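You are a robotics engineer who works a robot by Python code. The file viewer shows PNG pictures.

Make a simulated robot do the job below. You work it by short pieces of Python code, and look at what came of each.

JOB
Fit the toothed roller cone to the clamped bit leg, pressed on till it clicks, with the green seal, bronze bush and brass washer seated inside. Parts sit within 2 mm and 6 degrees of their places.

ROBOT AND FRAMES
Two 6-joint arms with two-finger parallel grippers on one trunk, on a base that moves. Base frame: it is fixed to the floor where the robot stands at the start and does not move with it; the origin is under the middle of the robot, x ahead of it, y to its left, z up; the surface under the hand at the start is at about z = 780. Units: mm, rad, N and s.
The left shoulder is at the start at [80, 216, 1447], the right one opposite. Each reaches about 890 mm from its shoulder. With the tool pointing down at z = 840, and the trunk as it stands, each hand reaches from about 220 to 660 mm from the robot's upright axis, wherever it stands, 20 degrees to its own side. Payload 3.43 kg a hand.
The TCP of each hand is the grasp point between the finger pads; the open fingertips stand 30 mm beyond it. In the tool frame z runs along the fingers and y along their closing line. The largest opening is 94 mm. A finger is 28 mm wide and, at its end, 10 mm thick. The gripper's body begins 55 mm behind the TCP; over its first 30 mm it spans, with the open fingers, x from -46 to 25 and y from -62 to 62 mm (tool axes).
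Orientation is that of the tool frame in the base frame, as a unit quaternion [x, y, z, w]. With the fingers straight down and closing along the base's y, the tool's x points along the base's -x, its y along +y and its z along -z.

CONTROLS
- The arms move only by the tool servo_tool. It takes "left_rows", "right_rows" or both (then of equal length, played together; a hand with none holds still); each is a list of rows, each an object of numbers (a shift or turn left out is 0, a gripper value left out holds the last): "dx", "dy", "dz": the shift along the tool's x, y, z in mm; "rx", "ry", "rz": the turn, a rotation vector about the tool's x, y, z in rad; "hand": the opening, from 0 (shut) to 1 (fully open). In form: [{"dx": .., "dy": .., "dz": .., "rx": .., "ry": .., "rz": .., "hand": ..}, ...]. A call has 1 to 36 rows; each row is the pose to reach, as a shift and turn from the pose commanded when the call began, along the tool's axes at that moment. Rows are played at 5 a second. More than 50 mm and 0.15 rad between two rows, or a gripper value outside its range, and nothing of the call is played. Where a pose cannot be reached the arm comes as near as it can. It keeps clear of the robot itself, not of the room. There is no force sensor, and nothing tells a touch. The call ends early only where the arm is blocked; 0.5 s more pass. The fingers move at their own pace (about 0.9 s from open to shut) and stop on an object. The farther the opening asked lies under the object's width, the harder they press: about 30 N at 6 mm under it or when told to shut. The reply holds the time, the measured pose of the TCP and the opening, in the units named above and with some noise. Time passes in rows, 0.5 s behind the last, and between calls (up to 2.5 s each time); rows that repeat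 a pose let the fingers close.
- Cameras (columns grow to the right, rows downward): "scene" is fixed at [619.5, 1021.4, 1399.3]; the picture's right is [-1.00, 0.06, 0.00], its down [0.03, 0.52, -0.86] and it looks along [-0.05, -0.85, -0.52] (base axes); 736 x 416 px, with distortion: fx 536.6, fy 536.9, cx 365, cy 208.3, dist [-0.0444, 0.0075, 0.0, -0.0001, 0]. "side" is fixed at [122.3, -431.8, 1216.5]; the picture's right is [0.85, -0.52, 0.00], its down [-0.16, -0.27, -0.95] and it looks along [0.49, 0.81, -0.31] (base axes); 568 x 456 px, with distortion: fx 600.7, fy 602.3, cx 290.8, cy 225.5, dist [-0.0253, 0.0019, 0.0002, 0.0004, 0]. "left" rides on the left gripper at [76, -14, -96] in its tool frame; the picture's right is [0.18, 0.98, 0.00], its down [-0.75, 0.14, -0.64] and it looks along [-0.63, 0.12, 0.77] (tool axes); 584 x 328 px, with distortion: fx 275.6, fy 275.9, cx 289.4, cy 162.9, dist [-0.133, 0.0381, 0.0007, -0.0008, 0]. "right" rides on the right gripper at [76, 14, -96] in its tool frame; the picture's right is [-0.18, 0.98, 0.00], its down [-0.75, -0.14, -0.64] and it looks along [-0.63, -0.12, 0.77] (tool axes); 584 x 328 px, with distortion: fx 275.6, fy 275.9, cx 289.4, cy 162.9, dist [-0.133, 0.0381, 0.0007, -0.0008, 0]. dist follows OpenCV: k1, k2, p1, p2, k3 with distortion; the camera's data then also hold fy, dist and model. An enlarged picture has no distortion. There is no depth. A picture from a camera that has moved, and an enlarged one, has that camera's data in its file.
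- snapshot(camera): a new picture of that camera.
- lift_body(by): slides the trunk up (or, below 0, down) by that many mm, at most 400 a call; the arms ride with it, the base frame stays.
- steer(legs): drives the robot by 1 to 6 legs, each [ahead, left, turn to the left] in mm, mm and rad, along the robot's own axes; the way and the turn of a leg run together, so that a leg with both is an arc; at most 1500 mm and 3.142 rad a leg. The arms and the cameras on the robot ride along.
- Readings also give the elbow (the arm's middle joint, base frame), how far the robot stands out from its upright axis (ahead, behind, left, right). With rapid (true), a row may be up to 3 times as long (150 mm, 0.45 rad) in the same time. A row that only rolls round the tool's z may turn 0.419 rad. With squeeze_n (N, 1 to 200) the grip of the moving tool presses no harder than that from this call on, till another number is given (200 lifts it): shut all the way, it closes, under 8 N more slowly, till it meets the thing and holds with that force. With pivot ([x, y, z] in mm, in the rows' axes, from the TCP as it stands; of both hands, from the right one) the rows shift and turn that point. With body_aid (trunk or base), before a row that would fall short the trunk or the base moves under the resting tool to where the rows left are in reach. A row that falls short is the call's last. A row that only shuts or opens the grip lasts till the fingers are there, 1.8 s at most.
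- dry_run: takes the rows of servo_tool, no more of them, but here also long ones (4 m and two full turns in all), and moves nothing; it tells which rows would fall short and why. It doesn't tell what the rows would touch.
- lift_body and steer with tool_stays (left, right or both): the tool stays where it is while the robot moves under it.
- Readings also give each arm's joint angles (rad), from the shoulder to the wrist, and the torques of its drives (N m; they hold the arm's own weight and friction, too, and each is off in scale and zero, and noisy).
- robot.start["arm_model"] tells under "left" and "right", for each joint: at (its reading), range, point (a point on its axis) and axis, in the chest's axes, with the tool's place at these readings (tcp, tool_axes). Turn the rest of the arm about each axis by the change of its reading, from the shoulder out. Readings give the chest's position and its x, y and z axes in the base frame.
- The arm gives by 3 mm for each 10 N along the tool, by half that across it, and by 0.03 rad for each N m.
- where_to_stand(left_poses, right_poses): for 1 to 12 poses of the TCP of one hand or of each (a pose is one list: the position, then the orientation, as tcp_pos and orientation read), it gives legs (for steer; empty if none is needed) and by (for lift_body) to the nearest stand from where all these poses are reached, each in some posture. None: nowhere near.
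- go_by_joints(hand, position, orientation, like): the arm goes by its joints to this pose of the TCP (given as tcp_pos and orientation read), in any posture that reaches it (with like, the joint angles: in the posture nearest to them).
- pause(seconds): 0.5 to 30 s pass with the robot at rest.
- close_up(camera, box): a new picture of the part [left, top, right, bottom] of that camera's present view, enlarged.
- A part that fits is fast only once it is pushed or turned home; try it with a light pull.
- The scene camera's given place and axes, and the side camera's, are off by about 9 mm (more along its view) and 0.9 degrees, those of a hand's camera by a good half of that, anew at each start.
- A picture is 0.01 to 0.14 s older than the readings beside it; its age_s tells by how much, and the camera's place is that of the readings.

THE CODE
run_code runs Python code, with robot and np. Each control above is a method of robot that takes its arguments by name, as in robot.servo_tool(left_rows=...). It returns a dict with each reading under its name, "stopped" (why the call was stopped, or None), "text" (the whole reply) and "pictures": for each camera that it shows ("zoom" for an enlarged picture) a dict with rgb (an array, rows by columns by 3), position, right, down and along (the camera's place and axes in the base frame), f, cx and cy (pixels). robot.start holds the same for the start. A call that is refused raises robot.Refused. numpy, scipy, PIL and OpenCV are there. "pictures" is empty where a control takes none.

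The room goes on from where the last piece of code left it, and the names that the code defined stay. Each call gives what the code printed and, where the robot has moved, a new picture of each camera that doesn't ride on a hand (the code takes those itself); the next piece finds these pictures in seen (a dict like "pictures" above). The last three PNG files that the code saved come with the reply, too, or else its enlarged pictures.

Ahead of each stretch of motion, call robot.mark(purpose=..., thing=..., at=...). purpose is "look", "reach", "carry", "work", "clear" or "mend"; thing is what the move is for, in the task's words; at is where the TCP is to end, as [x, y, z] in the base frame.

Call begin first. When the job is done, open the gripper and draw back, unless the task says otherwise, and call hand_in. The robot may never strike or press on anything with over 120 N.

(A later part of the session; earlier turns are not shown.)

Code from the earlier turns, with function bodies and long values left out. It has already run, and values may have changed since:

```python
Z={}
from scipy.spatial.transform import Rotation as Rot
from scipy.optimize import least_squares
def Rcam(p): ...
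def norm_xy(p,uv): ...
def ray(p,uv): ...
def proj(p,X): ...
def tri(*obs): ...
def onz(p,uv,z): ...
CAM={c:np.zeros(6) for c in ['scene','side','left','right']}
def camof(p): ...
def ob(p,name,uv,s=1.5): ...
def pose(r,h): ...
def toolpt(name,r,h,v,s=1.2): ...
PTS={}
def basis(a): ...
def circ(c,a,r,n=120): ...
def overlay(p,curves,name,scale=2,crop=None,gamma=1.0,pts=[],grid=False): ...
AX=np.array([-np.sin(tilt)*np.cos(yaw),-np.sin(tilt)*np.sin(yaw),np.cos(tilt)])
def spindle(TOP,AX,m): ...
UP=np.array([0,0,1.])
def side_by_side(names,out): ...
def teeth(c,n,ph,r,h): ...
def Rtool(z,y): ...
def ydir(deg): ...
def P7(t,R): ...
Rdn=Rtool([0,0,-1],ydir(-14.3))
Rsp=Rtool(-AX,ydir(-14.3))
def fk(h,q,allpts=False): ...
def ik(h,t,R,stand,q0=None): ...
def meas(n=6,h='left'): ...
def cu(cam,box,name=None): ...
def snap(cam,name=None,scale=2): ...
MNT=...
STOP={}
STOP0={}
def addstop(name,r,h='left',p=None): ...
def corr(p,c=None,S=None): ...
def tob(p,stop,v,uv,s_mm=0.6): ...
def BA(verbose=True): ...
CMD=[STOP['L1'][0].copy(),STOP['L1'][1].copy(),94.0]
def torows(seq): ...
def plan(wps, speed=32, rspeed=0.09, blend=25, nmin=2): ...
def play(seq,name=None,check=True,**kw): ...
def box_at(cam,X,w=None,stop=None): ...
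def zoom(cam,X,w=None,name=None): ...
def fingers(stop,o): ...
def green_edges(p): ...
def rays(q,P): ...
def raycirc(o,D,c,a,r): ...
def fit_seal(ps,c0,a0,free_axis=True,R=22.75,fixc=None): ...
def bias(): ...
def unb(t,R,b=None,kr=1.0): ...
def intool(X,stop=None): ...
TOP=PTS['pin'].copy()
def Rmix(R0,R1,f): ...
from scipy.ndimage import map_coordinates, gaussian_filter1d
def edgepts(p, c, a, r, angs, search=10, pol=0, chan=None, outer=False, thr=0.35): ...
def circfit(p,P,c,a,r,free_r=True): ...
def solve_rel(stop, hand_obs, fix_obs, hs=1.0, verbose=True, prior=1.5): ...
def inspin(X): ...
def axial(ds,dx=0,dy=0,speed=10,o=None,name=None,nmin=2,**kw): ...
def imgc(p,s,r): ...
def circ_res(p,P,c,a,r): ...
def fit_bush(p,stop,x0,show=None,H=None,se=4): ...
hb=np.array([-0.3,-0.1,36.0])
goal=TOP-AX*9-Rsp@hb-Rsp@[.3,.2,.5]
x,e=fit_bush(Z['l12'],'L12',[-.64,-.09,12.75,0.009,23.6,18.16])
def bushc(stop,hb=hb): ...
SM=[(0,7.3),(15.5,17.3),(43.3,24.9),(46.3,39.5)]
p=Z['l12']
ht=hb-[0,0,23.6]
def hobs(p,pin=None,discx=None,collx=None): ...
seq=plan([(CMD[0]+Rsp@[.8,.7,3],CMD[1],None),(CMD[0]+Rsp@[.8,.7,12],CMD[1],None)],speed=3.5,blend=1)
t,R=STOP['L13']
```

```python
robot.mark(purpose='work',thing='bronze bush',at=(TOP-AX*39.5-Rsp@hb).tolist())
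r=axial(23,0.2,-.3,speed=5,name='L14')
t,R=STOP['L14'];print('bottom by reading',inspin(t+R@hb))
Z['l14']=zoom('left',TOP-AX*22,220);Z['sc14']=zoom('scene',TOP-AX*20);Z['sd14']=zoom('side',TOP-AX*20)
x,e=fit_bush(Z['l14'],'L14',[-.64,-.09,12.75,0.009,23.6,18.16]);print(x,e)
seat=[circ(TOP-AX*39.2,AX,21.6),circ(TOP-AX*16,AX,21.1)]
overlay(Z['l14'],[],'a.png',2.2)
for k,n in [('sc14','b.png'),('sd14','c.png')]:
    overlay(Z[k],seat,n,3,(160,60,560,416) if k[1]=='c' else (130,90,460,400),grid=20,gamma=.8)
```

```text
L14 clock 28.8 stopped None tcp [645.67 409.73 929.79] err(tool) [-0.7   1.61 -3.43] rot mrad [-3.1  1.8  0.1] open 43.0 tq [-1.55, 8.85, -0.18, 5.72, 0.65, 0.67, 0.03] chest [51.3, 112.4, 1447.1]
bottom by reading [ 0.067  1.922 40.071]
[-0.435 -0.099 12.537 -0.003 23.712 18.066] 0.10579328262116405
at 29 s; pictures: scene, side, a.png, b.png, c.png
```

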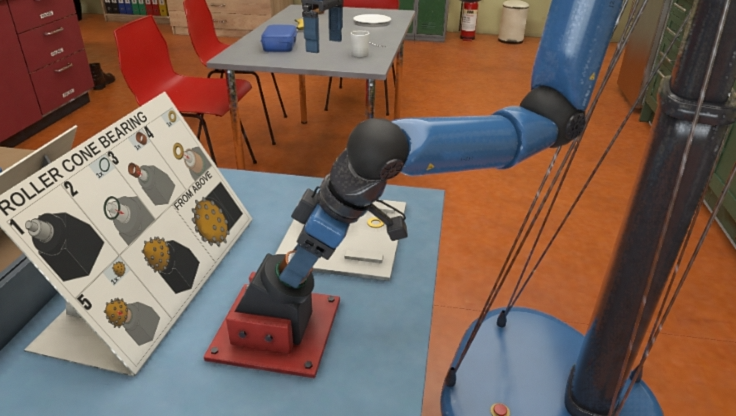

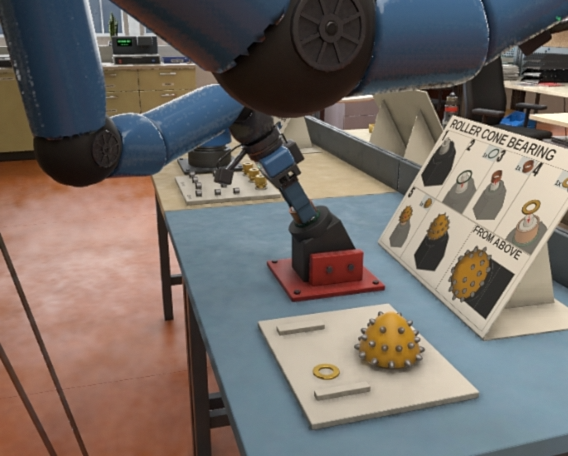

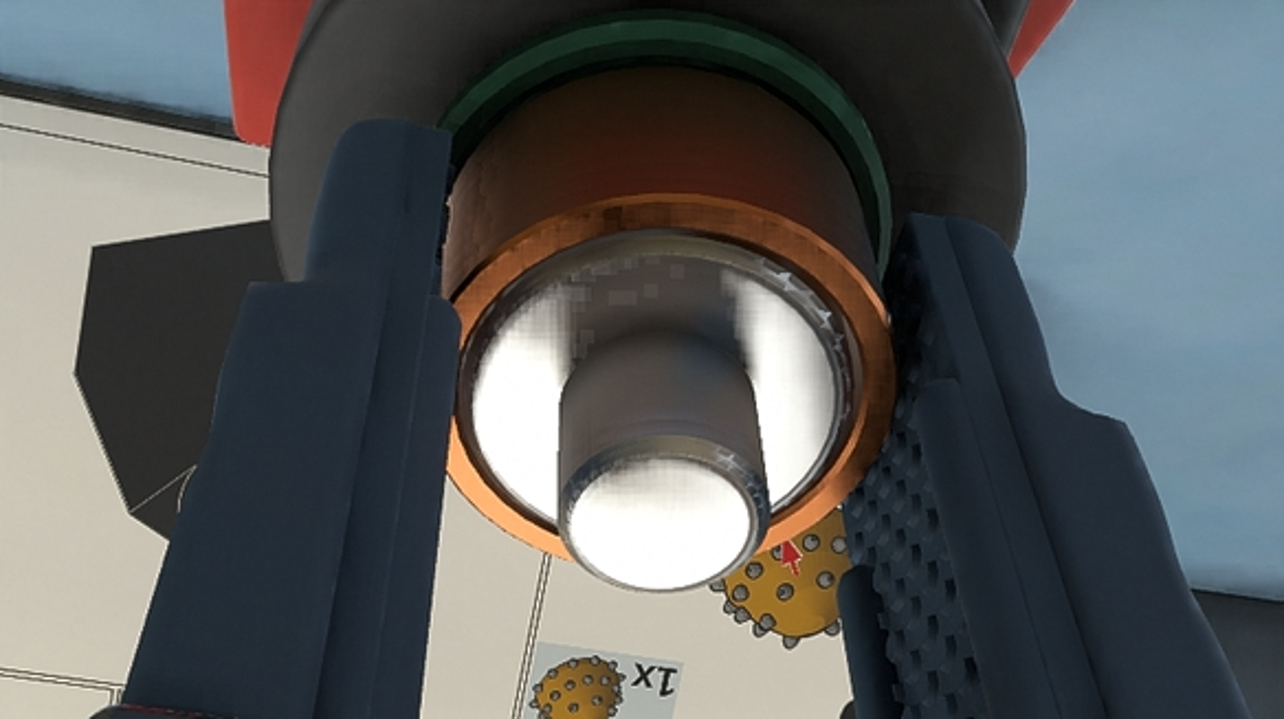

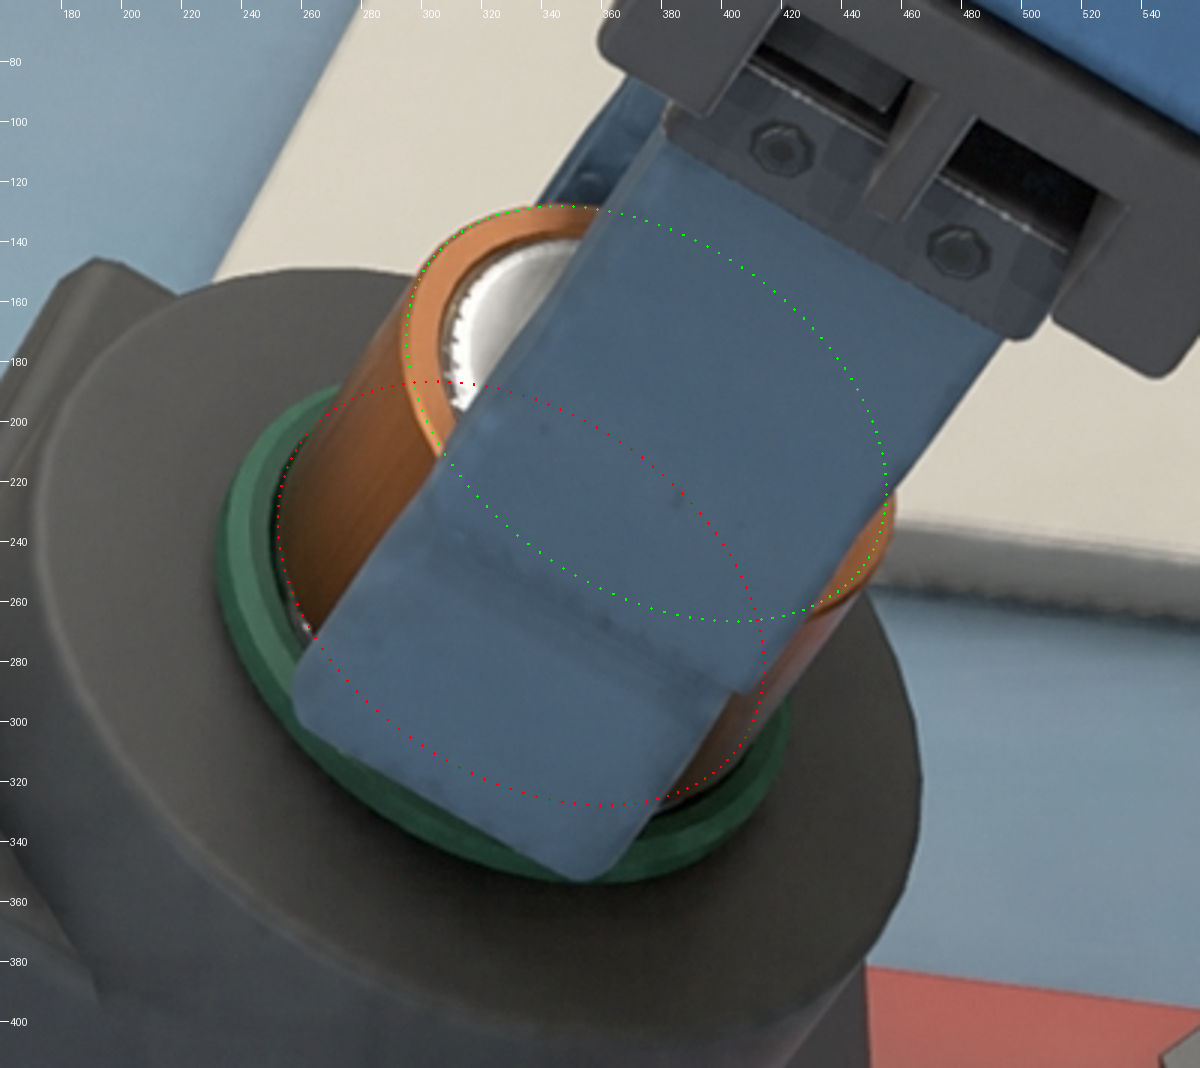

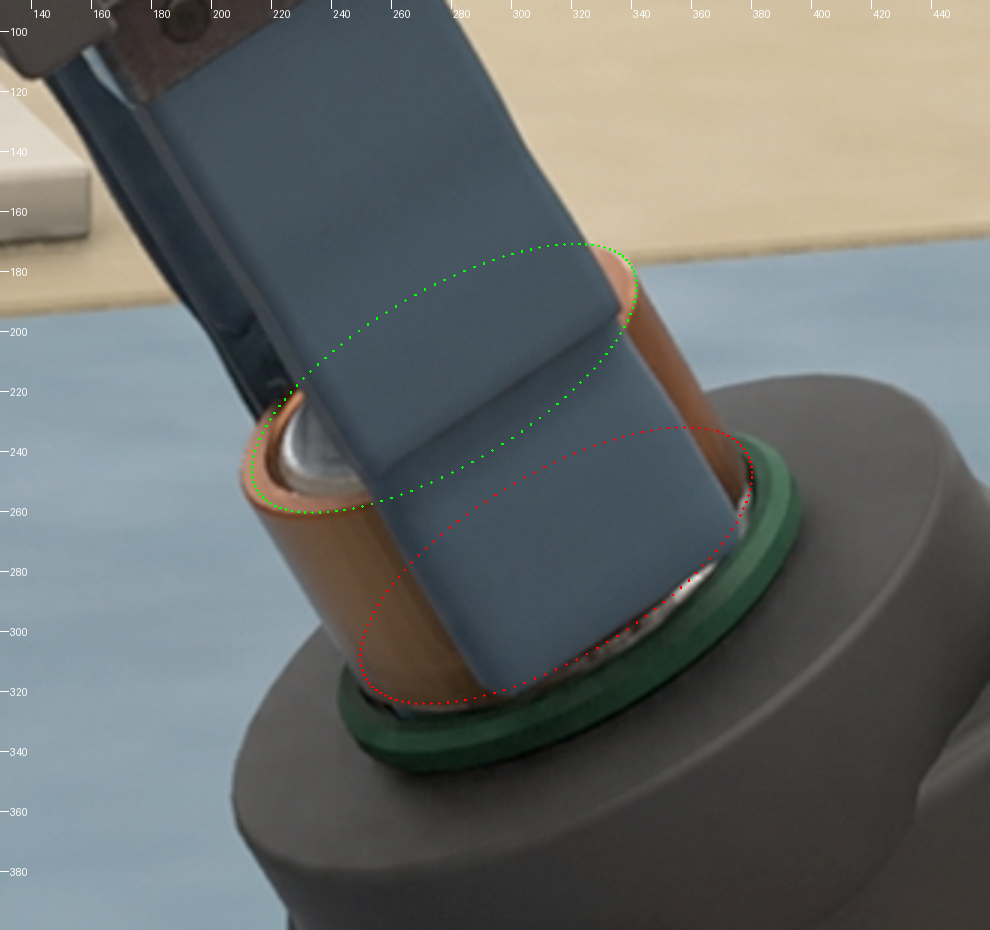

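```python
robot.mark(purpose='clear',thing='bronze bush',at=(CMD[0]+AX*20).tolist())
c0=CMD[0].copy();Rr=CMD[1].copy()
r=play([(c0+AX*3.3,Rr,56),(c0+AX*3.6,Rr,56)],'L15',check=False)
wp=PTS['washer'].copy()
goal=np.array([wp[0],wp[1],827.5])
robot.mark(purpose='reach',thing='brass washer',at=[wp[0],wp[1],819.5])
tg,Rg=unb(goal,Rdn,b=(np.array([0.,0.,-1.6]),Rdn@np.array([0.001,0.002,-0.003])))
seq=plan([(CMD[0]+AX*62,CMD[1],56),([575,300,960],Rmix(Rsp,Rdn,.55),52),(tg+[0,0,55],Rg,50),(tg,Rg,50)],speed=30,blend=25)
print(len(seq));print(np.array([inspin(q[0]+q[1]@[0,0,30]) for q in seq[:8]]).round(1))
r=play(seq,'L16')
print('washer in tool',intool(wp))
Z['l16']=zoom('left',wp,170);Z['sc16']=zoom('scene',wp+[0,0,10]);Z['sd16']=zoom('side',wp+[0,0,10])
for k,n in [('l16','a.png'),('sc16','b.png'),('sd16','c.png')]:
    overlay(Z[k],[circ(wp,UP,17.1),circ(wp,UP,10)]+fingers('L16',r['left_opening']),n,2,grid=20,gamma=.8)
```

```text
L15 clock 29.8 stopped None tcp [644.95 409.27 929.99] err(tool) [-0.29  0.99 -0.3 ] rot mrad [-1.5  1.7  2.3] open 56.7 tq [0.44, 9.49, -0.23, 8.56, 0.39, 0.38, 0.04] chest [53.9, 111.8, 1446.8]
20
[[   1.     0.3   30.4]
 [   1.     0.3   20.2]
 [   1.     0.3    3.1]
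 [   1.7   -2.7  -17.2]
 [   6.1  -21.3  -25.3]
 [  12.9  -50.5  -22. ]
 [  19.7  -79.7  -18.6]
 [  26.6 -108.9  -15.2]]
L16 clock 34.1 stopped None tcp [512.36 119.87 829.34] err(tool) [ 0.21  1.28 -0.24] rot mrad [-1.8 -1.2  0.4] open 50.8 tq [0.68, 6.77, -0.19, 8.1, 0.03, 0.0, 0.01] chest [54.3, 111.7, 1446.8]
washer in tool [-0.085 -1.389 37.707]
at 34 s; pictures: scene, side, a.png, b.png, c.png
```

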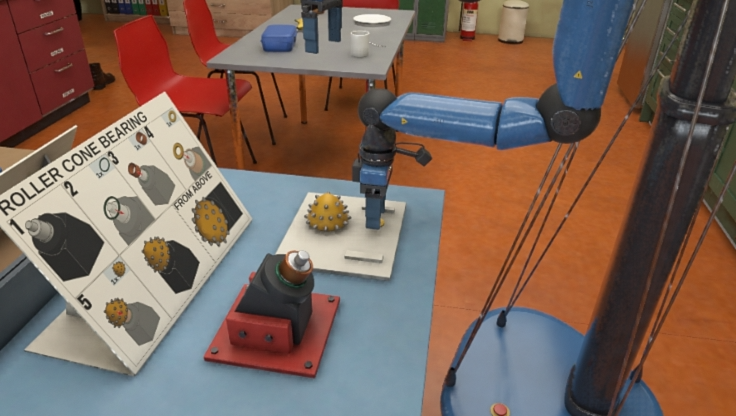

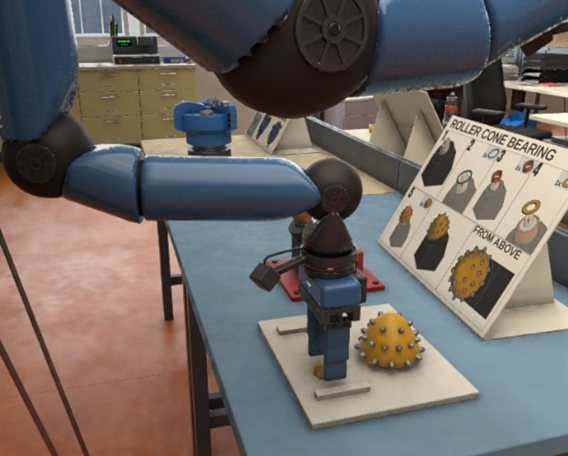

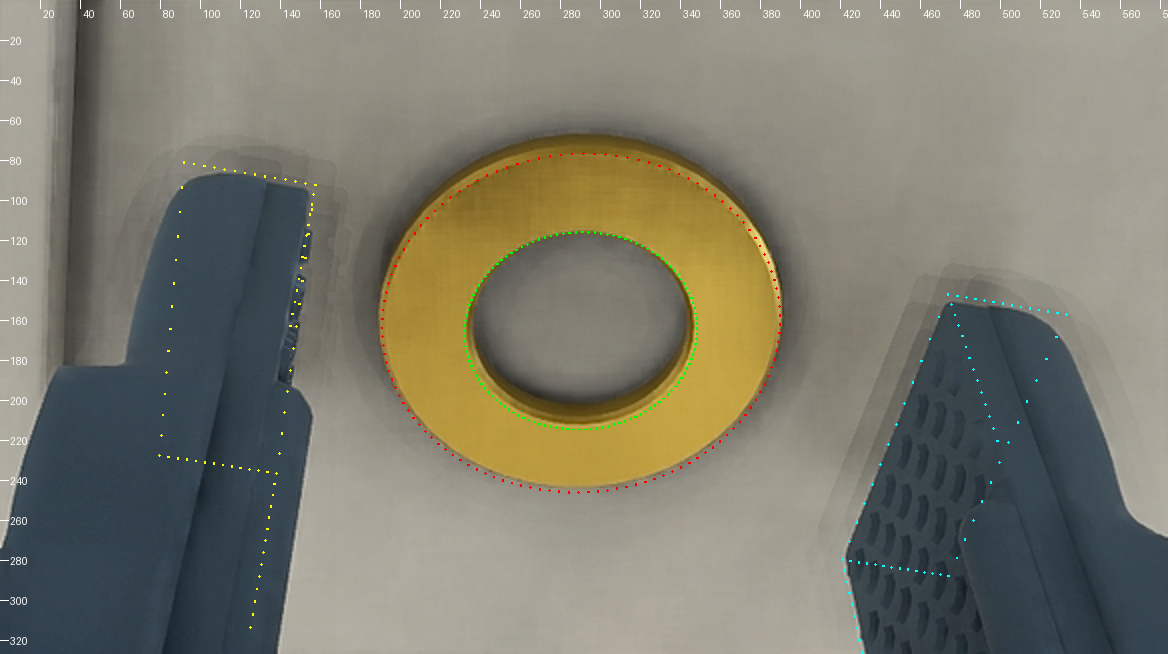

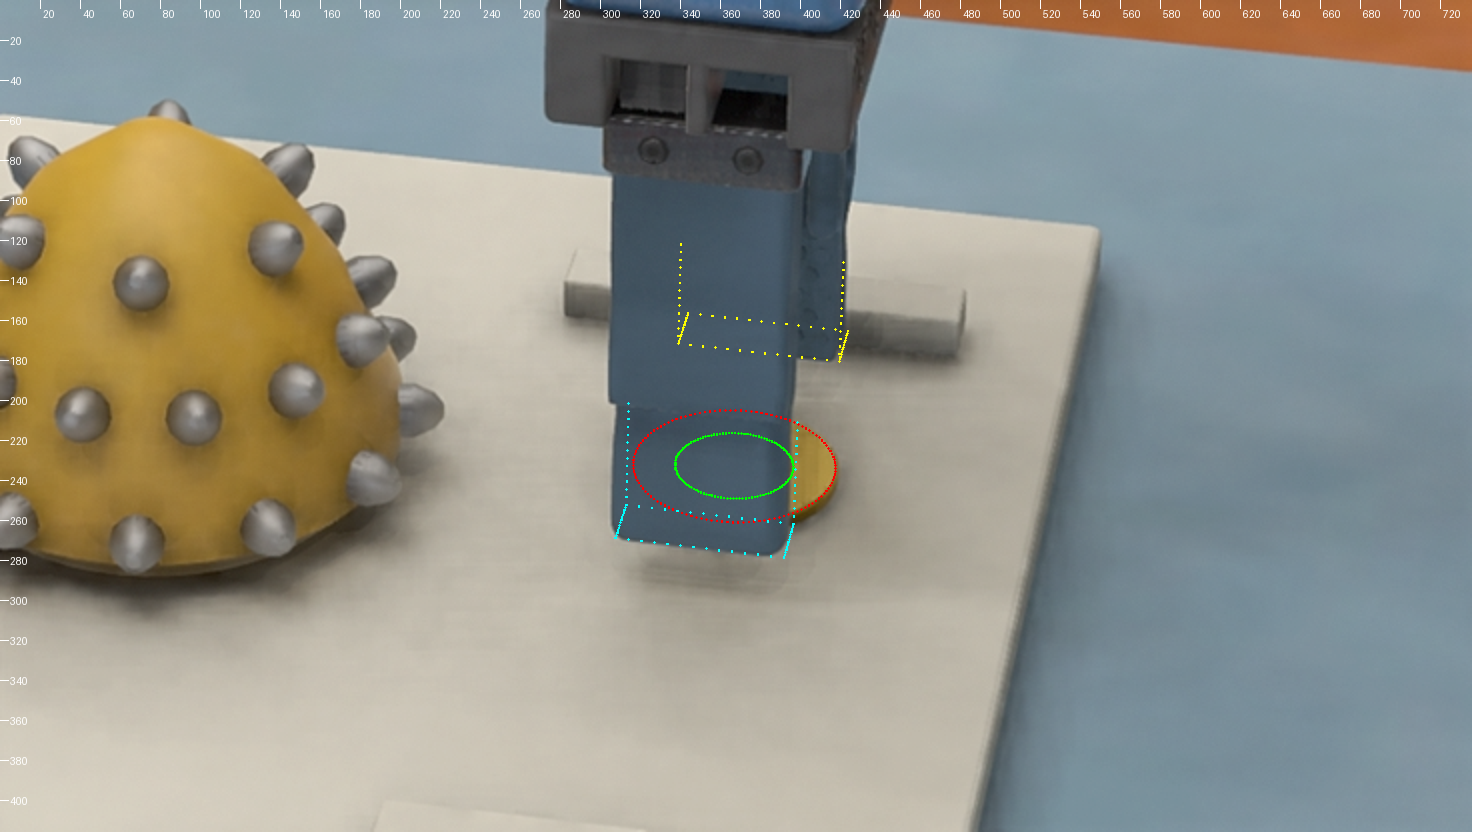

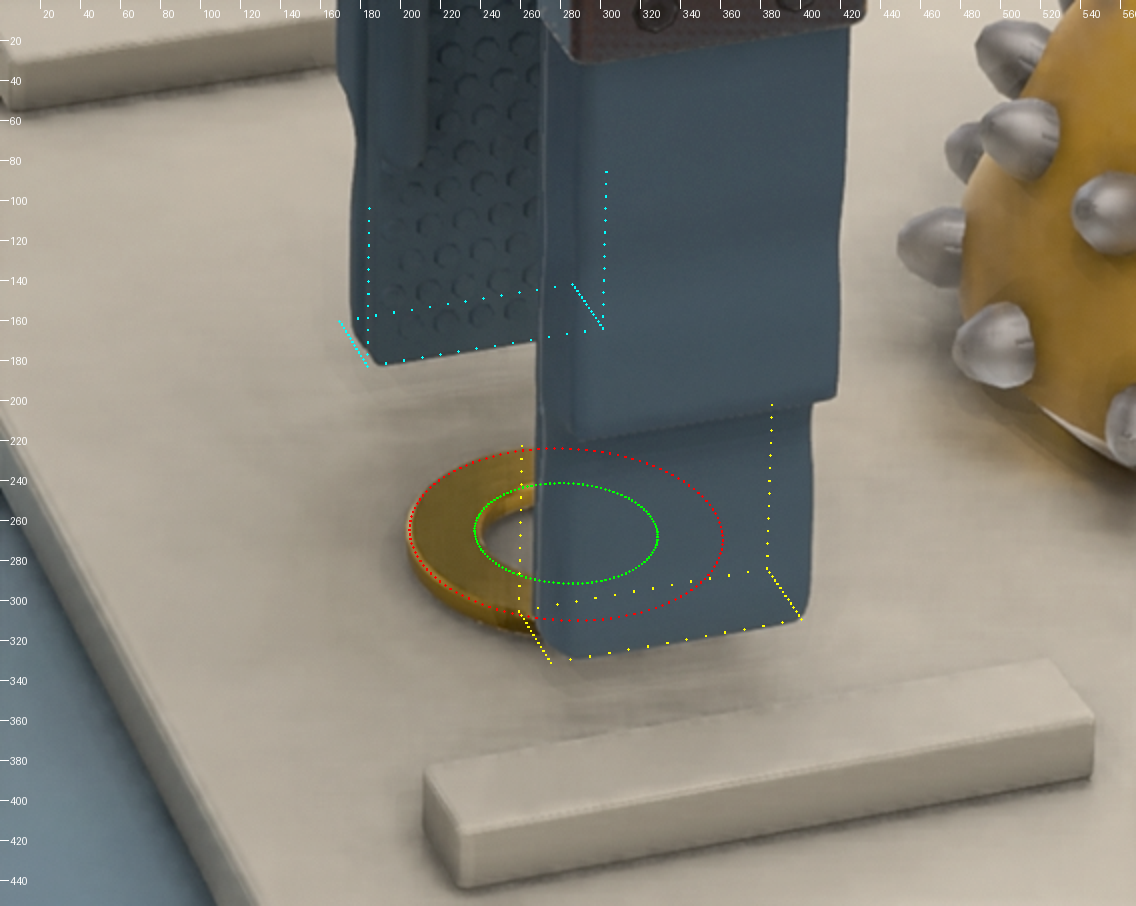

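```python
Rr=CMD[1].copy()
seq=plan([(CMD[0]+Rr@[0.2,-1.3,11.0],Rr,44)],speed=3.5)
r=play(seq,'L17')
print('washer in tool',intool(wp))
Z['sd17']=zoom('side',wp+[0,0,10]);Z['l17']=zoom('left',wp,150)
for k,n in [('l17','a.png'),('sd17','c.png')]:
    overlay(Z[k],[circ(wp,UP,17.1),circ(wp,UP,10)]+fingers('L17',r['left_opening']),n,2,grid=20,gamma=.8)
```

```text
L17 clock 35.8 stopped None tcp [512.29 119.31 820.37] err(tool) [-0.05  2.02 -2.27] rot mrad [1.8 1.3 2. ] open 44.0 tq [0.07, 6.26, -0.24, 6.1, -0.05, 0.26, 0.06] chest [53.5, 111.7, 1446.8]
washer in tool [-0.116 -0.705 28.736]
at 36 s; pictures: scene, side, a.png, c.png
```

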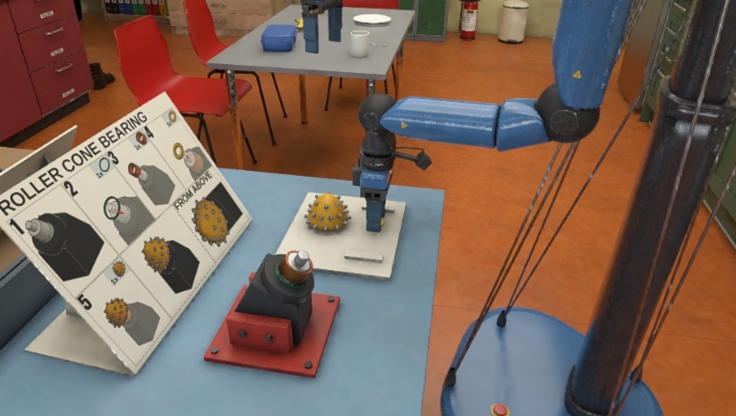

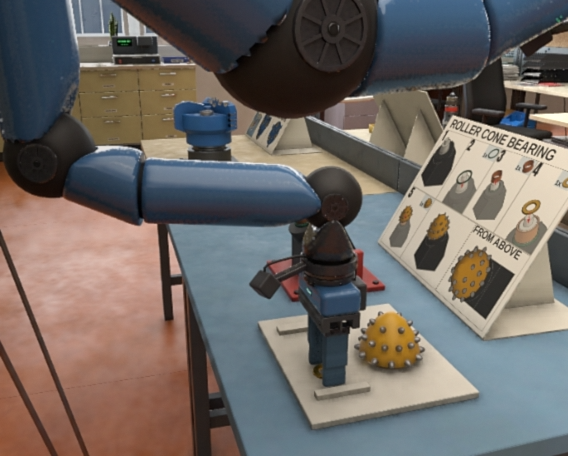

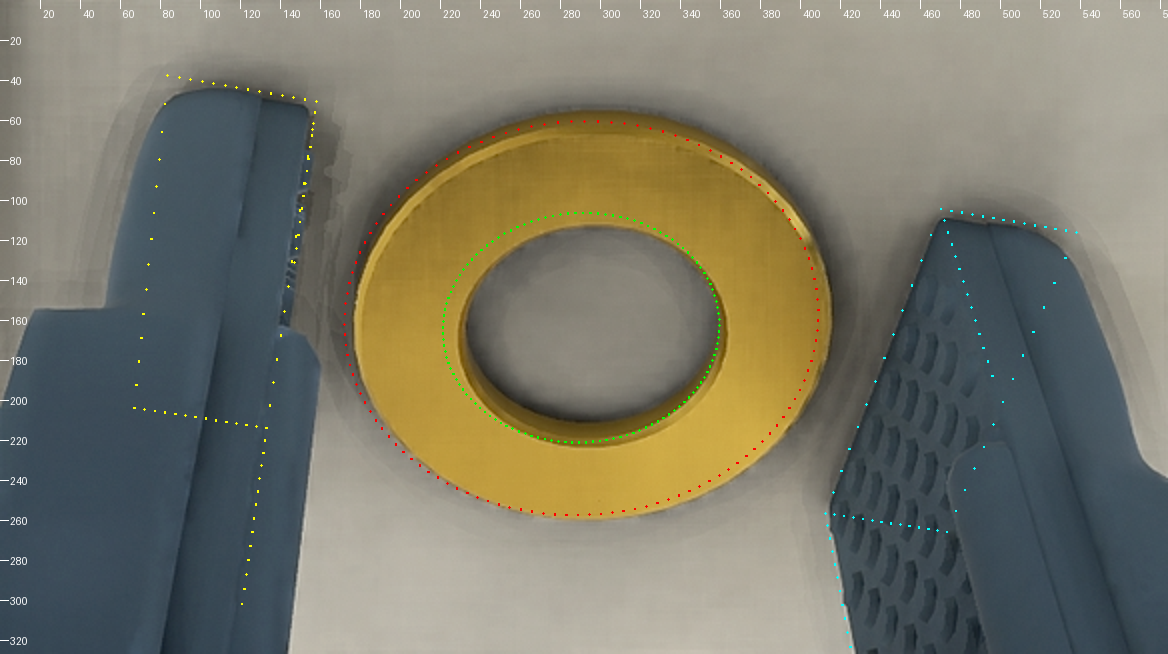

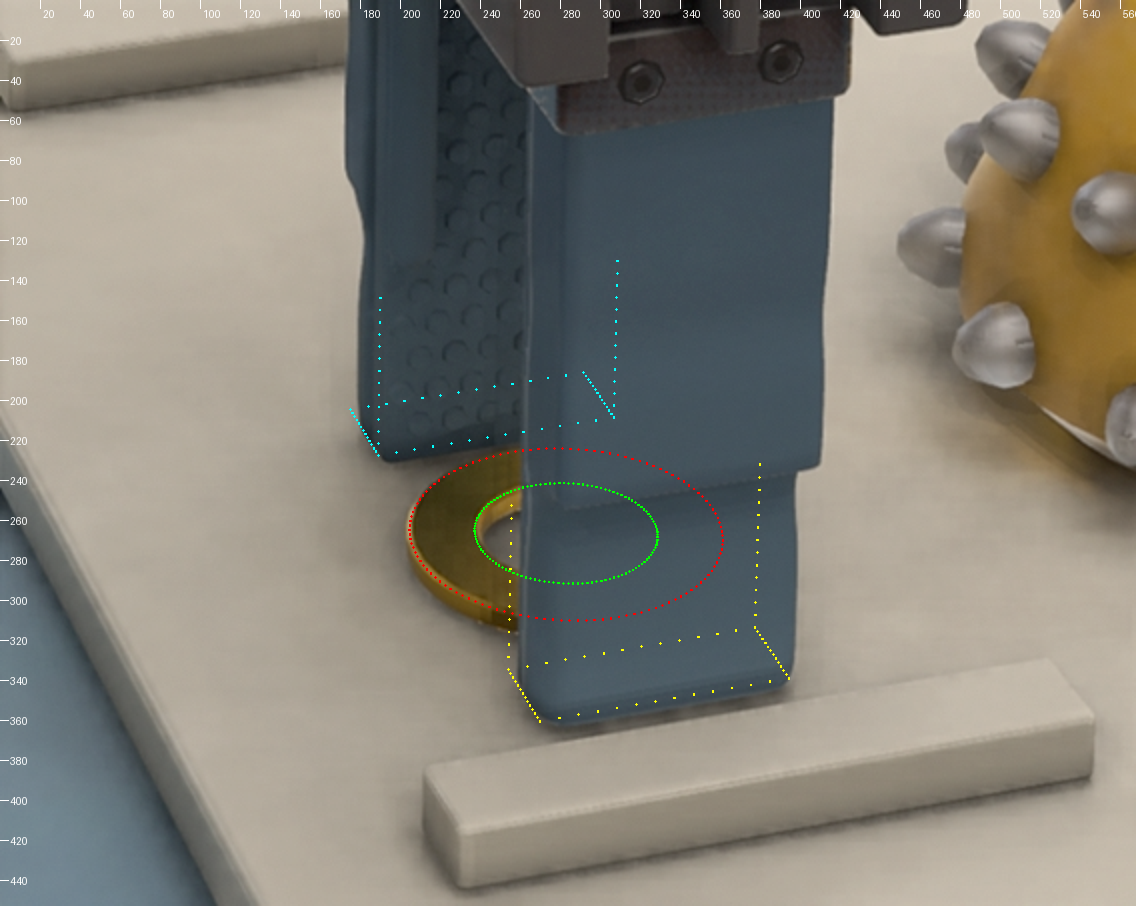

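```python
c1=CMD[0]+[0,0,0.8]
r=play([(c1,CMD[1].copy(),26),(c1,CMD[1].copy(),26)],'L18',check=False)
Z['l18']=zoom('left',wp,130)
def fit_washer(p,stop,x0,show=None,se=5,RO=17.5):
    t,R=STOP[stop]
    def model(x):
        c=t+R@x[:3];a=R@np.array([x[3],x[4],1.]);a/=np.linalg.norm(a)
        return [(c+a*(x[6]-.5),a,RO),(c,a,RO-.5),(c,a,x[5]),(c,a,x[5])]
    rg=[[(230,310)],[(40,140)],[(215,325)],[(0,180)]]
    x=np.array(x0,float);yl=lambda a:(a[...,0]+a[...,1]-2*a[...,2])/(a.sum(-1)+30)*300
    for it,s_ in enumerate([se,2.5]):
        E=[edgepts(p,*m,g,s_,pl,chan=ch) for m,g,pl,ch in zip(model(x),rg,[-1,-1,1,1],[yl,yl,yl,None])]
        def f(x): return np.r_[np.concatenate([circ_res(p,P,*m) for P,m in zip(E,model(x)) if len(P)]),x[3:5]*3,(x[5]-9.8)*.5,(x[6]-2.7)*.5]
        s=least_squares(f,x,loss='soft_l1',f_scale=.08,x_scale=[1,1,1,.02,.02,1,1]);x=s.x
    if show: overlay(p,[circ(*m) for m in model(x)],show,3,(100,0,500,327),pts=np.vstack([e for e in E if len(e)]))
    return x,np.median(np.abs(s.fun))
x,e=fit_washer(Z['l18'],'L18',[-.3,-.1,28.3,0,0,9.8,2.7],'a.png',7,RO=r['left_opening']/2+.1);print(x,e)
```

```text
L18 clock 36.8 stopped None tcp [513.7  118.33 819.24] err(tool) [-1.65  1.41 -0.33] rot mrad [2.4 2.1 2.6] open 33.8 tq [0.34, 6.22, -0.25, 6.76, 0.03, 0.18, 0.05] chest [53.9, 111.8, 1446.8]
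[ 1.204 -0.532 25.676  0.008  0.004  9.505  2.95 ] 0.02262089751449814
at 37 s; pictures: scene, side, a.png
```

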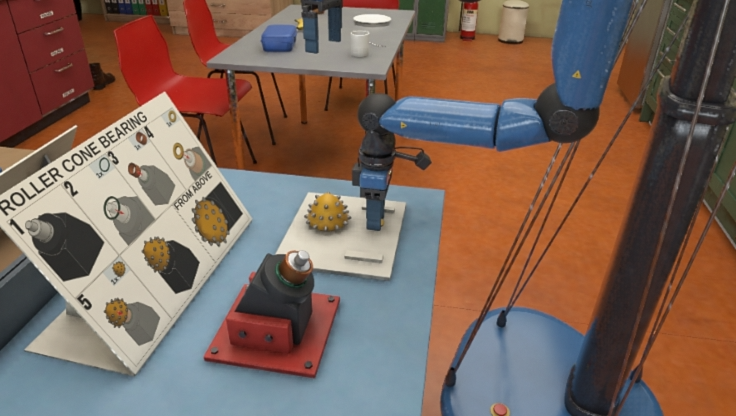

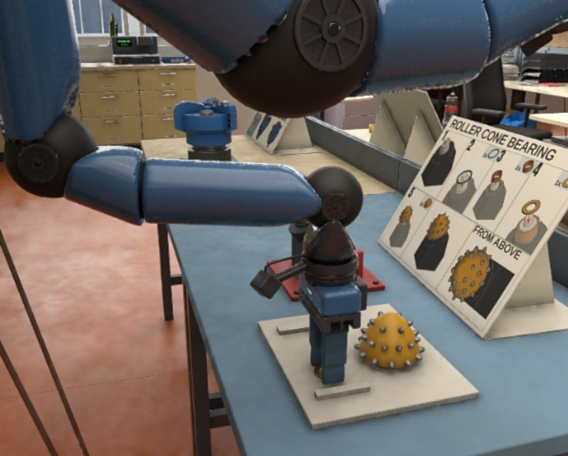

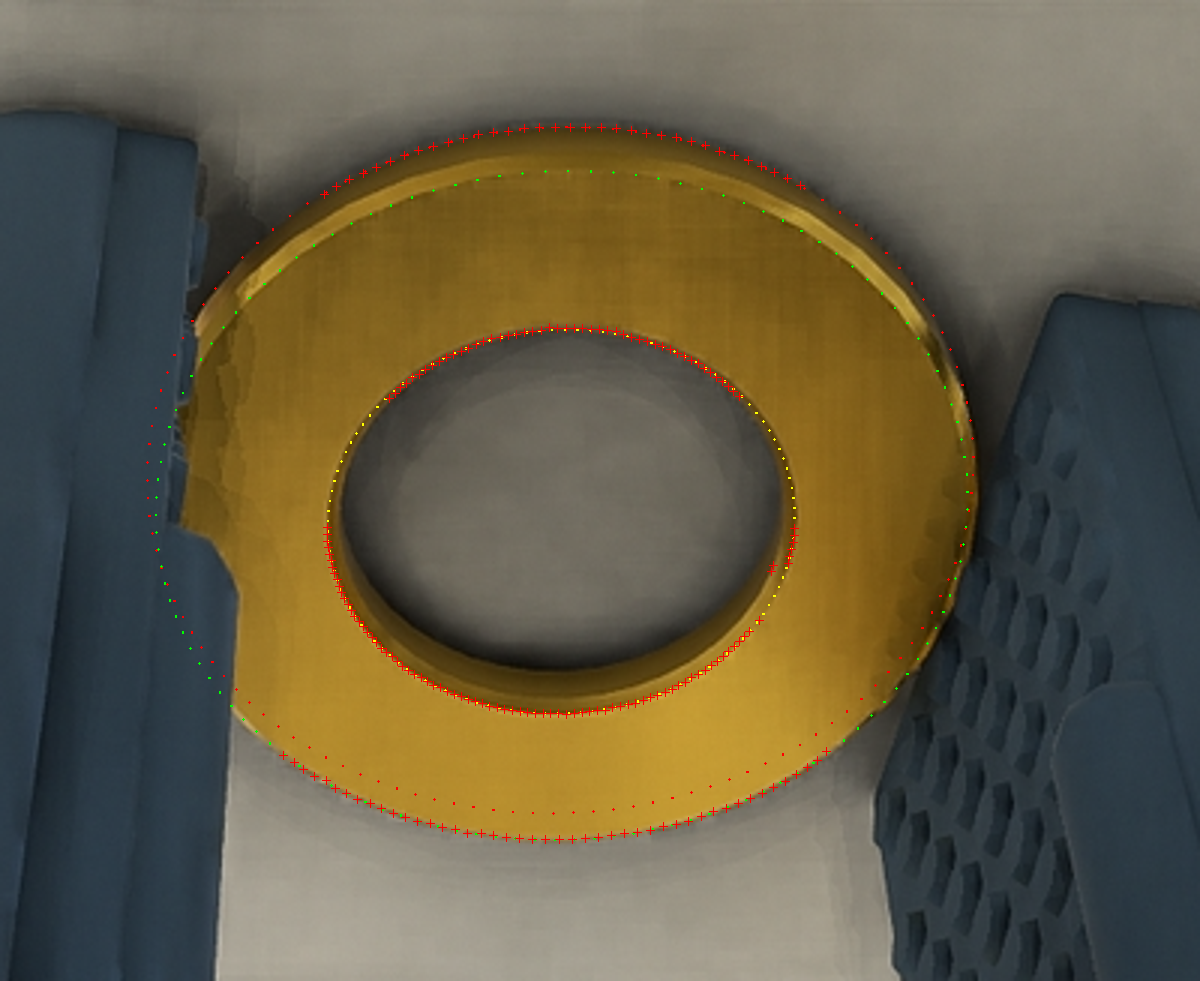

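```python
x,e=fit_washer(Z['l18'],'L18',[-.3,-.1,28.0,0,0,9.7,3],None,7,RO=17.3);print(x,e);xw=x.copy()
hw=np.array([x[0],x[1],x[2]+3.0])
robot.mark(purpose='carry',thing='brass washer',at=(TOP-AX*15-Rsp@hw).tolist())
goal=TOP+AX*4.5-Rsp@hw-Rsp@[-.3,-.2,1.0]
seq=plan([(CMD[0]+[0,0,65],CMD[1],None),([570,305,975],Rmix(Rdn,Rsp,.7),None),(goal+AX*28,Rsp,None),(goal,Rsp,None)],speed=29,blend=25)
print(len(seq));print(np.array([inspin(q[0]+q[1]@hw) for q in seq[-9:]]).round(1))
r=play(seq,'L19')
Z['l19']=zoom('left',TOP-AX*15,190);Z['l19w']=zoom('left',TOP+AX*7,130);Z['sc19']=zoom('scene',TOP-AX*5);Z['sd19']=zoom('side',TOP-AX*5)
t,R=STOP['L19'];print('bottom by reading',inspin(t+R@hw))
x,e=fit_washer(Z['l19w'],'L19',xw,None,3,RO=17.3);print(x,e)
def washc(stop):
    t,R=STOP[stop];return [circ(t+R@(hw-[0,0,.5]),R[:,2],17.3),circ(t+R@(hw-[0,0,3]),R[:,2],16.8),circ(t+R@(hw-[0,0,3]),R[:,2],9.7)]
SM=[(0,7.3),(16,21.1),(46.3,39.5)]
for k,n in [('l19','a.png'),('sc19','b.png'),('sd19','c.png')]:
    overlay(Z[k],washc('L19')+spindle(TOP,AX,SM),n,2.5 if k[0]=='l' else 3.5,None if k[0]=='l' else (220,50,520,340) if k[1]=='c' else (160,90,420,340),grid=20,gamma=.8)
```

```text
[-0.844 -0.02  28.749 -0.003  0.005  9.676  3.096] 0.03230783656260172
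20
[[  23.8 -118.4  -25.4]
 [  17.7  -90.6  -28.7]
 [  12.3  -62.4  -30.1]
 [   7.   -35.   -31.6]
 [   2.7  -12.4  -32.8]
 [   0.6   -1.2  -26.9]
 [   0.3    0.2  -15.6]
 [   0.3    0.2   -8. ]
 [   0.3    0.2   -5.5]]
L19 clock 41.3 stopped None tcp [625.66 413.39 965.  ] err(tool) [-0.87  0.29  0.68] rot mrad [-3.7  5.1 -1.5] open 34.1 tq [0.03, 8.68, -0.18, 8.64, 0.31, 0.5, 0.08] chest [54.3, 111.8, 1446.8]
bottom by reading [-0.407  0.612 -4.818]
[ 0.379 -0.305 26.919  0.01   0.003  9.609  2.79 ] 0.030626253713671225
at 41 s; pictures: scene, side, a.png, b.png, c.png
```

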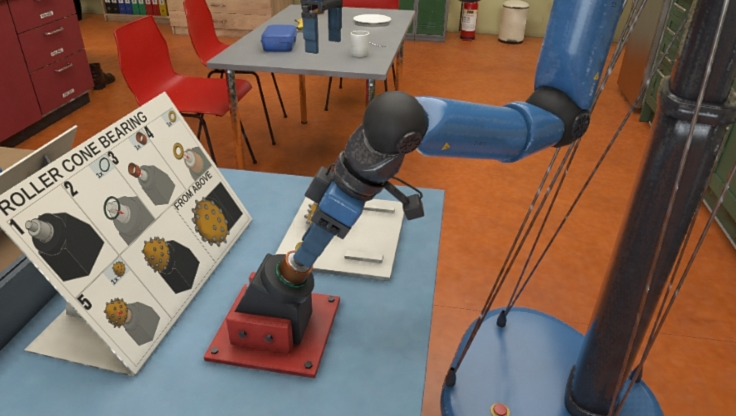

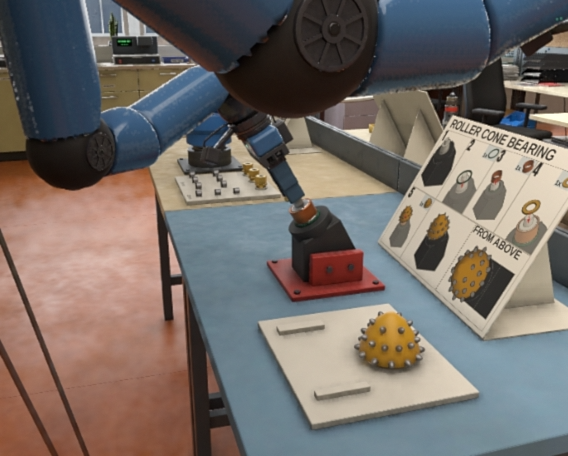

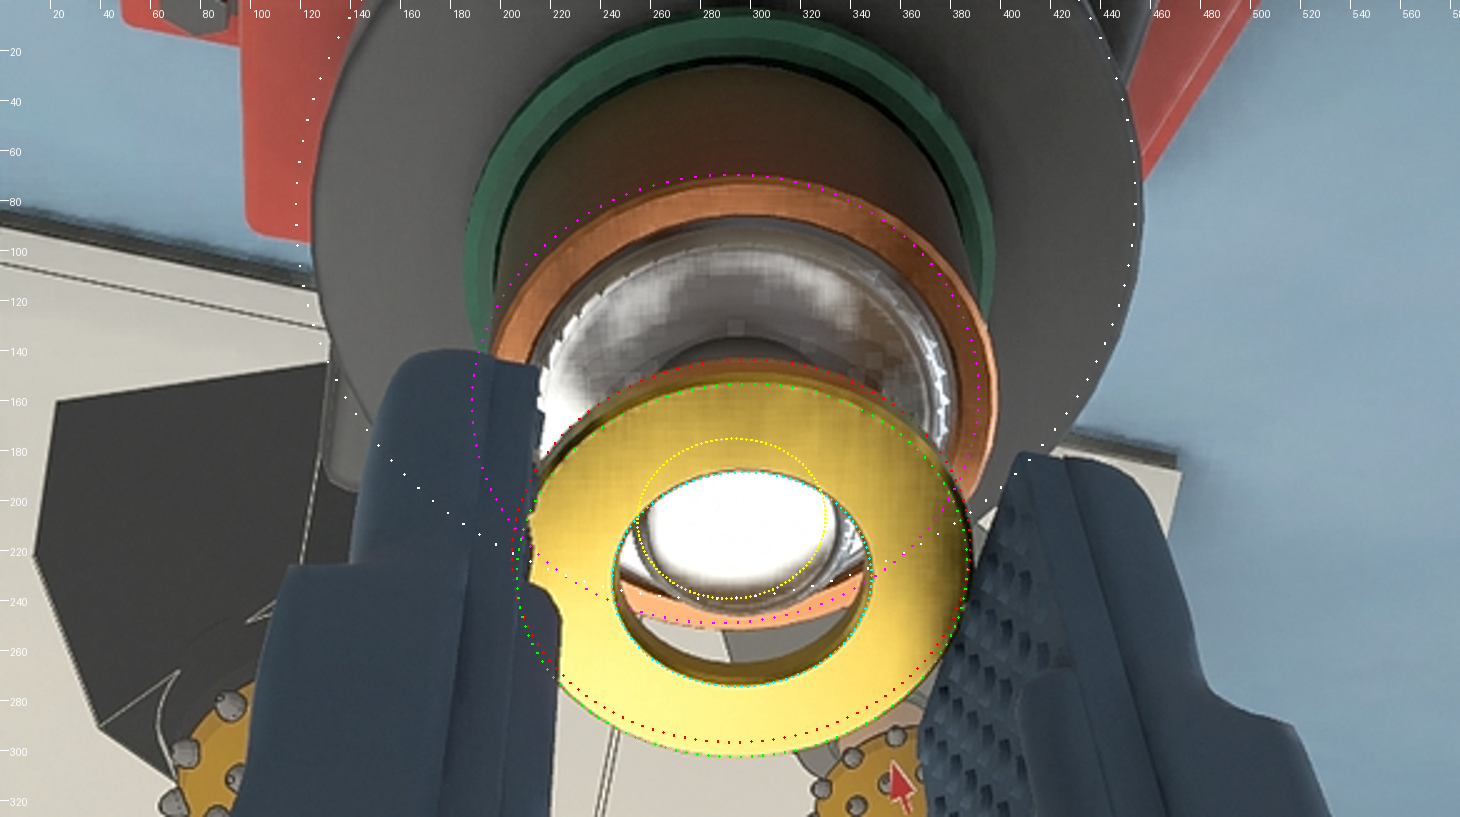

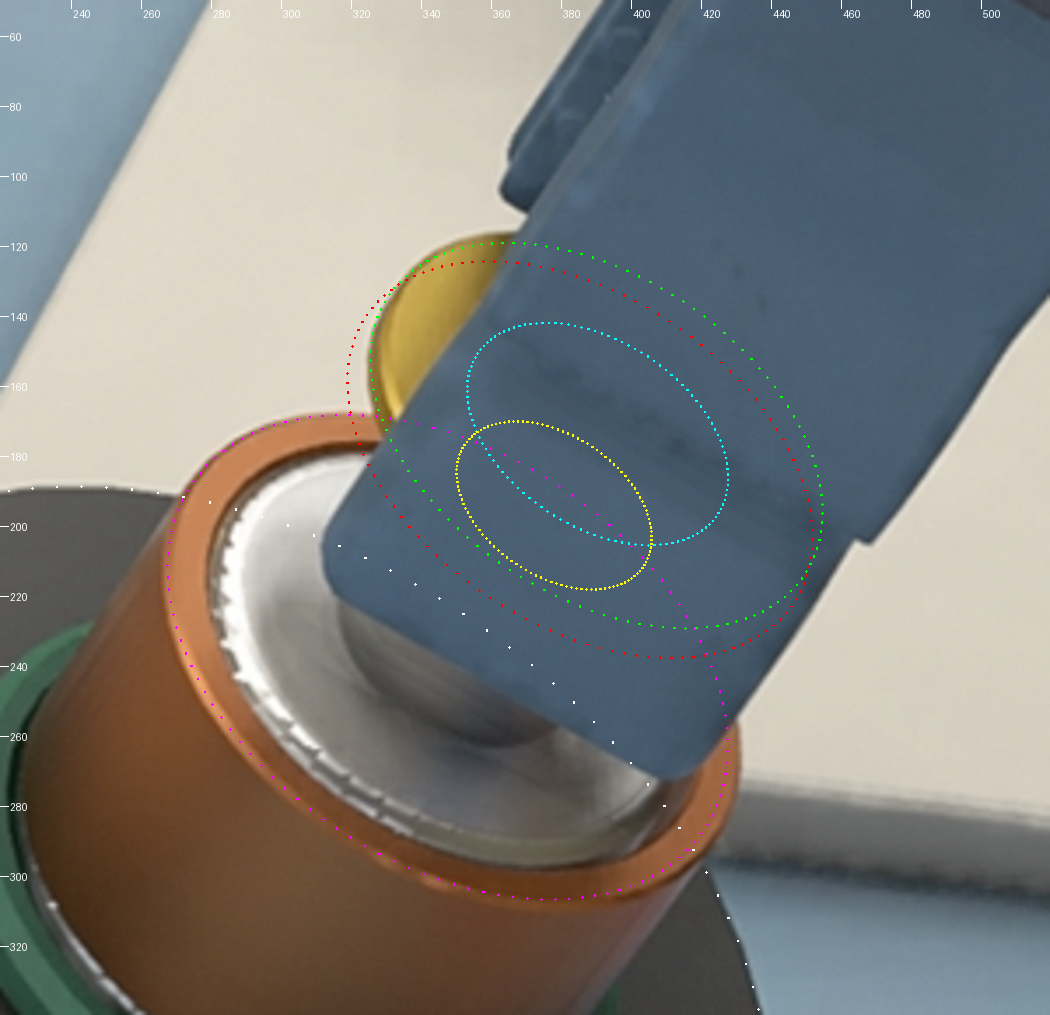

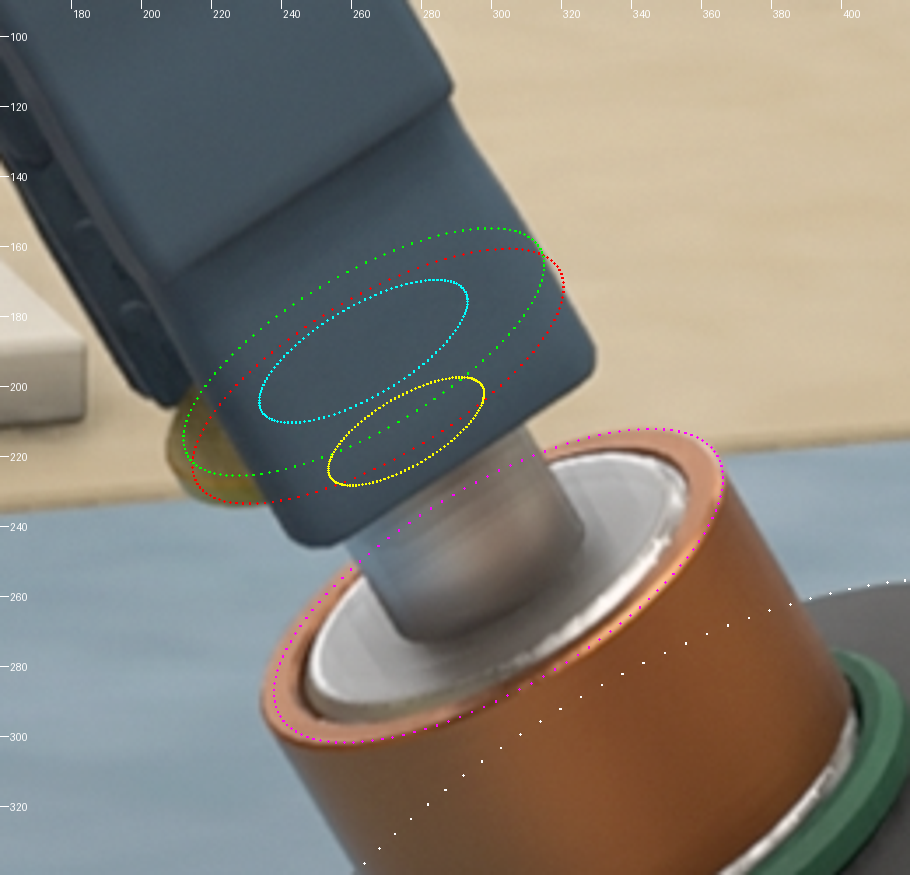

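```python
def sil_edges(p,pts3,angs,search=7,chan=None,step=6):
    # support points of a convex outline in given image directions
    uv=proj(corr(p),pts3);img=p['rgb'].astype(float);img=img if chan is None else chan(img)[...,None];out=[]
    ss=np.arange(-search,search+.01,.25)
    for lo,hi in angs:
        for th in np.radians(np.arange(lo,hi+.1,step)):
            n=np.array([np.cos(th),np.sin(th)]);u=uv[np.argmax(uv@n)];L=u+ss[:,None]*n
            pr=np.array([map_coordinates(img[...,k],[L[:,1],L[:,0]],order=1) for k in range(img.shape[2])])
            g=np.linalg.norm(gaussian_filter1d(pr,3,axis=1,order=1,mode='nearest'),axis=0)
            pk=[j for j in range(1,len(g)-1) if g[j]>=g[j-1] and g[j]>g[j+1] and g[j]>.45*g.max()]
            if pk: out.append((L[pk[-1]],n))
    return out
camT=MNT['left'][0]+MNT['left'][1]@CAM['left'][:3]
w0=np.array([0.379,-0.305,26.919]);vr=(w0-camT)/(w0-camT)[2]
def wsolid(t,R,w): return np.vstack([circ(t+R@(w+[0,0,dz]),R[:,2],rr,240) for dz,rr in[(0,16.8),(.5,17.3),(2.5,17.3),(3,16.8)]])
def solve_washer(stop,hand_obs,psc,psd,x0):
    t0,R0=STOP0[stop];x=np.array(x0,float)
    for it,se in enumerate([6,3]):
        S=wsolid(t0+R0@x[:3],R0,w0+vr*x[3])
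        E=[(psc,sil_edges(psc,S,[(170,260)],se),np.zeros(2)),(psd,sil_edges(psd,S,[(100,200)],se),np.array([-1.4,-.2]))]
        def f(x):
            t=t0+R0@x[:3];r=[]
            for p,X,uv,s in hand_obs: r+=list((proj(corr(p,None,{stop:(t,R0)}),X)[0]-uv)/np.array(s))
            S=wsolid(t,R0,w0+vr*x[3])
            for p,e,off in E:
                uv=proj(corr(p),S)+off;r+=[((uv@n).max()-u@n)/2.5 for u,n in e]
            return np.r_[r,x[:3]/1.5,(x[3]-.8)/.6]
        s=least_squares(f,x,loss='soft_l1',f_scale=1);x=s.x
    STOP[stop]=(t0+R0@x[:3],R0);print('x',x,'sd',np.sqrt(np.diag(np.linalg.inv(s.jac.T@s.jac))),s.fun.round(1))
    return w0+vr*x[3]+[0,0,3],E
p=Z['l19'];STOP['L19']=STOP0['L19']
ho=hobs(p,None,291,None)
# pin: outer silhouette seen through the washer's hole, left 254.7 / right 340 / bottom 245.3
uvp=proj(corr(p),np.vstack([circ(TOP,AX,7.9),circ(TOP-AX*.9,AX,8.8)]));c=proj(corr(p),TOP)[0];print(uvp.min(0),uvp.max(0),c)
overlay(p,[],'a.png',6,(225,165,370,290),grid=10)
```

```text
[246.954 165.692] [337.373 242.679] [292.294 208.074]
at 41 s; pictures: a.png
```

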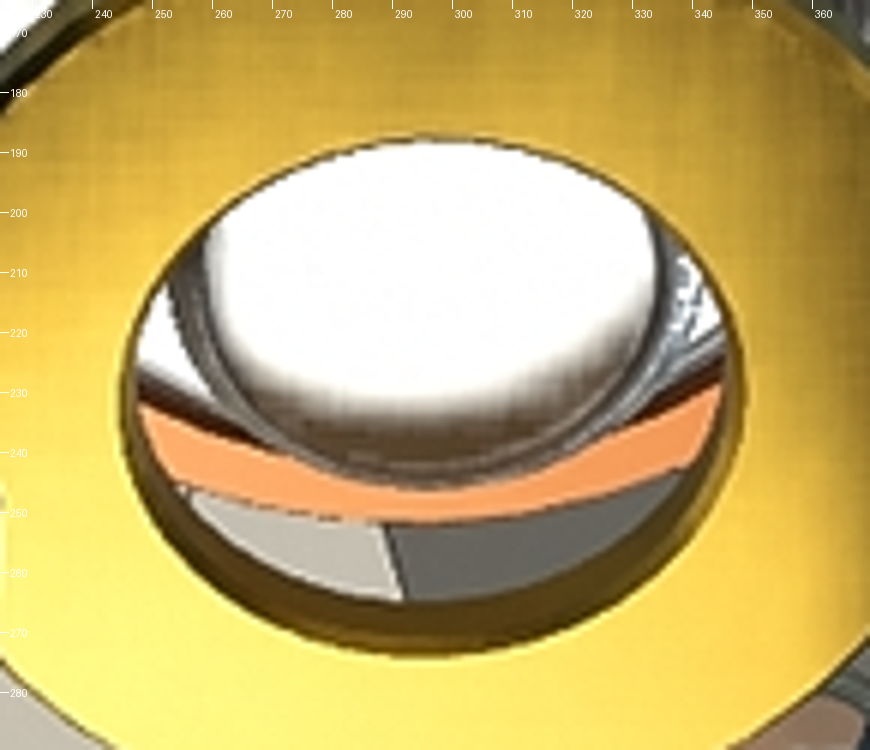

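```python
c=proj(corr(p),TOP)[0]
ho=hobs(p,None,291,None)+[(p,TOP,np.array([296.5-imgc(p,0,7.3)[0],c[1]+3.1]),(1,1.2))]
hw,E=solve_washer('L19',ho,Z['sc19'],Z['sd19'],[.3,-1,0,.5])
t,R=STOP['L19'];print('hw',hw,'washer bottom rel',inspin(t+R@hw),'rot',Rot.from_matrix(Rsp.T@R).as_rotvec()*1000,'bias',Rsp.T@bias()[0])
for (k,n),e in zip([('sc19','b.png'),('sd19','c.png')],E):
    overlay(Z[k],washc('L19')+spindle(TOP,AX,SM),n,3.5,(220,50,520,340) if k[1]=='c' else (160,90,420,340),grid=20,gamma=.8,pts=[u for u,_ in e[1]])
overlay(p,washc('L19')+spindle(TOP,AX,SM),'a.png',2.5)
```

```text
x [ 0.198 -1.022  0.265  0.833] sd [0.378 0.227 0.592 0.543] [-1.   0.   0.8 -0.5 -0.1 -0.2 -0.1 -0.2 -0.2 -0.3 -0.2 -0.3 -0.3 -0.4 -0.3 -0.4 -0.4 -0.3 -0.2 -0.2 -0.  -0.1 -0.1 -0.1 -0.1 -0.1 -0.2 -0.1 -0.2
 -0.3 -0.2 -0.3 -0.3 -0.3 -0.2 -0.2 -0.1  0.1 -0.7  0.2  0.1]
hw [-0.178 -0.153 30.752] washer bottom rel [ 0.452 -0.547 -5.55 ] rot [-3.667  5.097 -1.468] bias [-0.671 -0.727  0.946]
at 41 s; pictures: b.png, c.png, a.png
```

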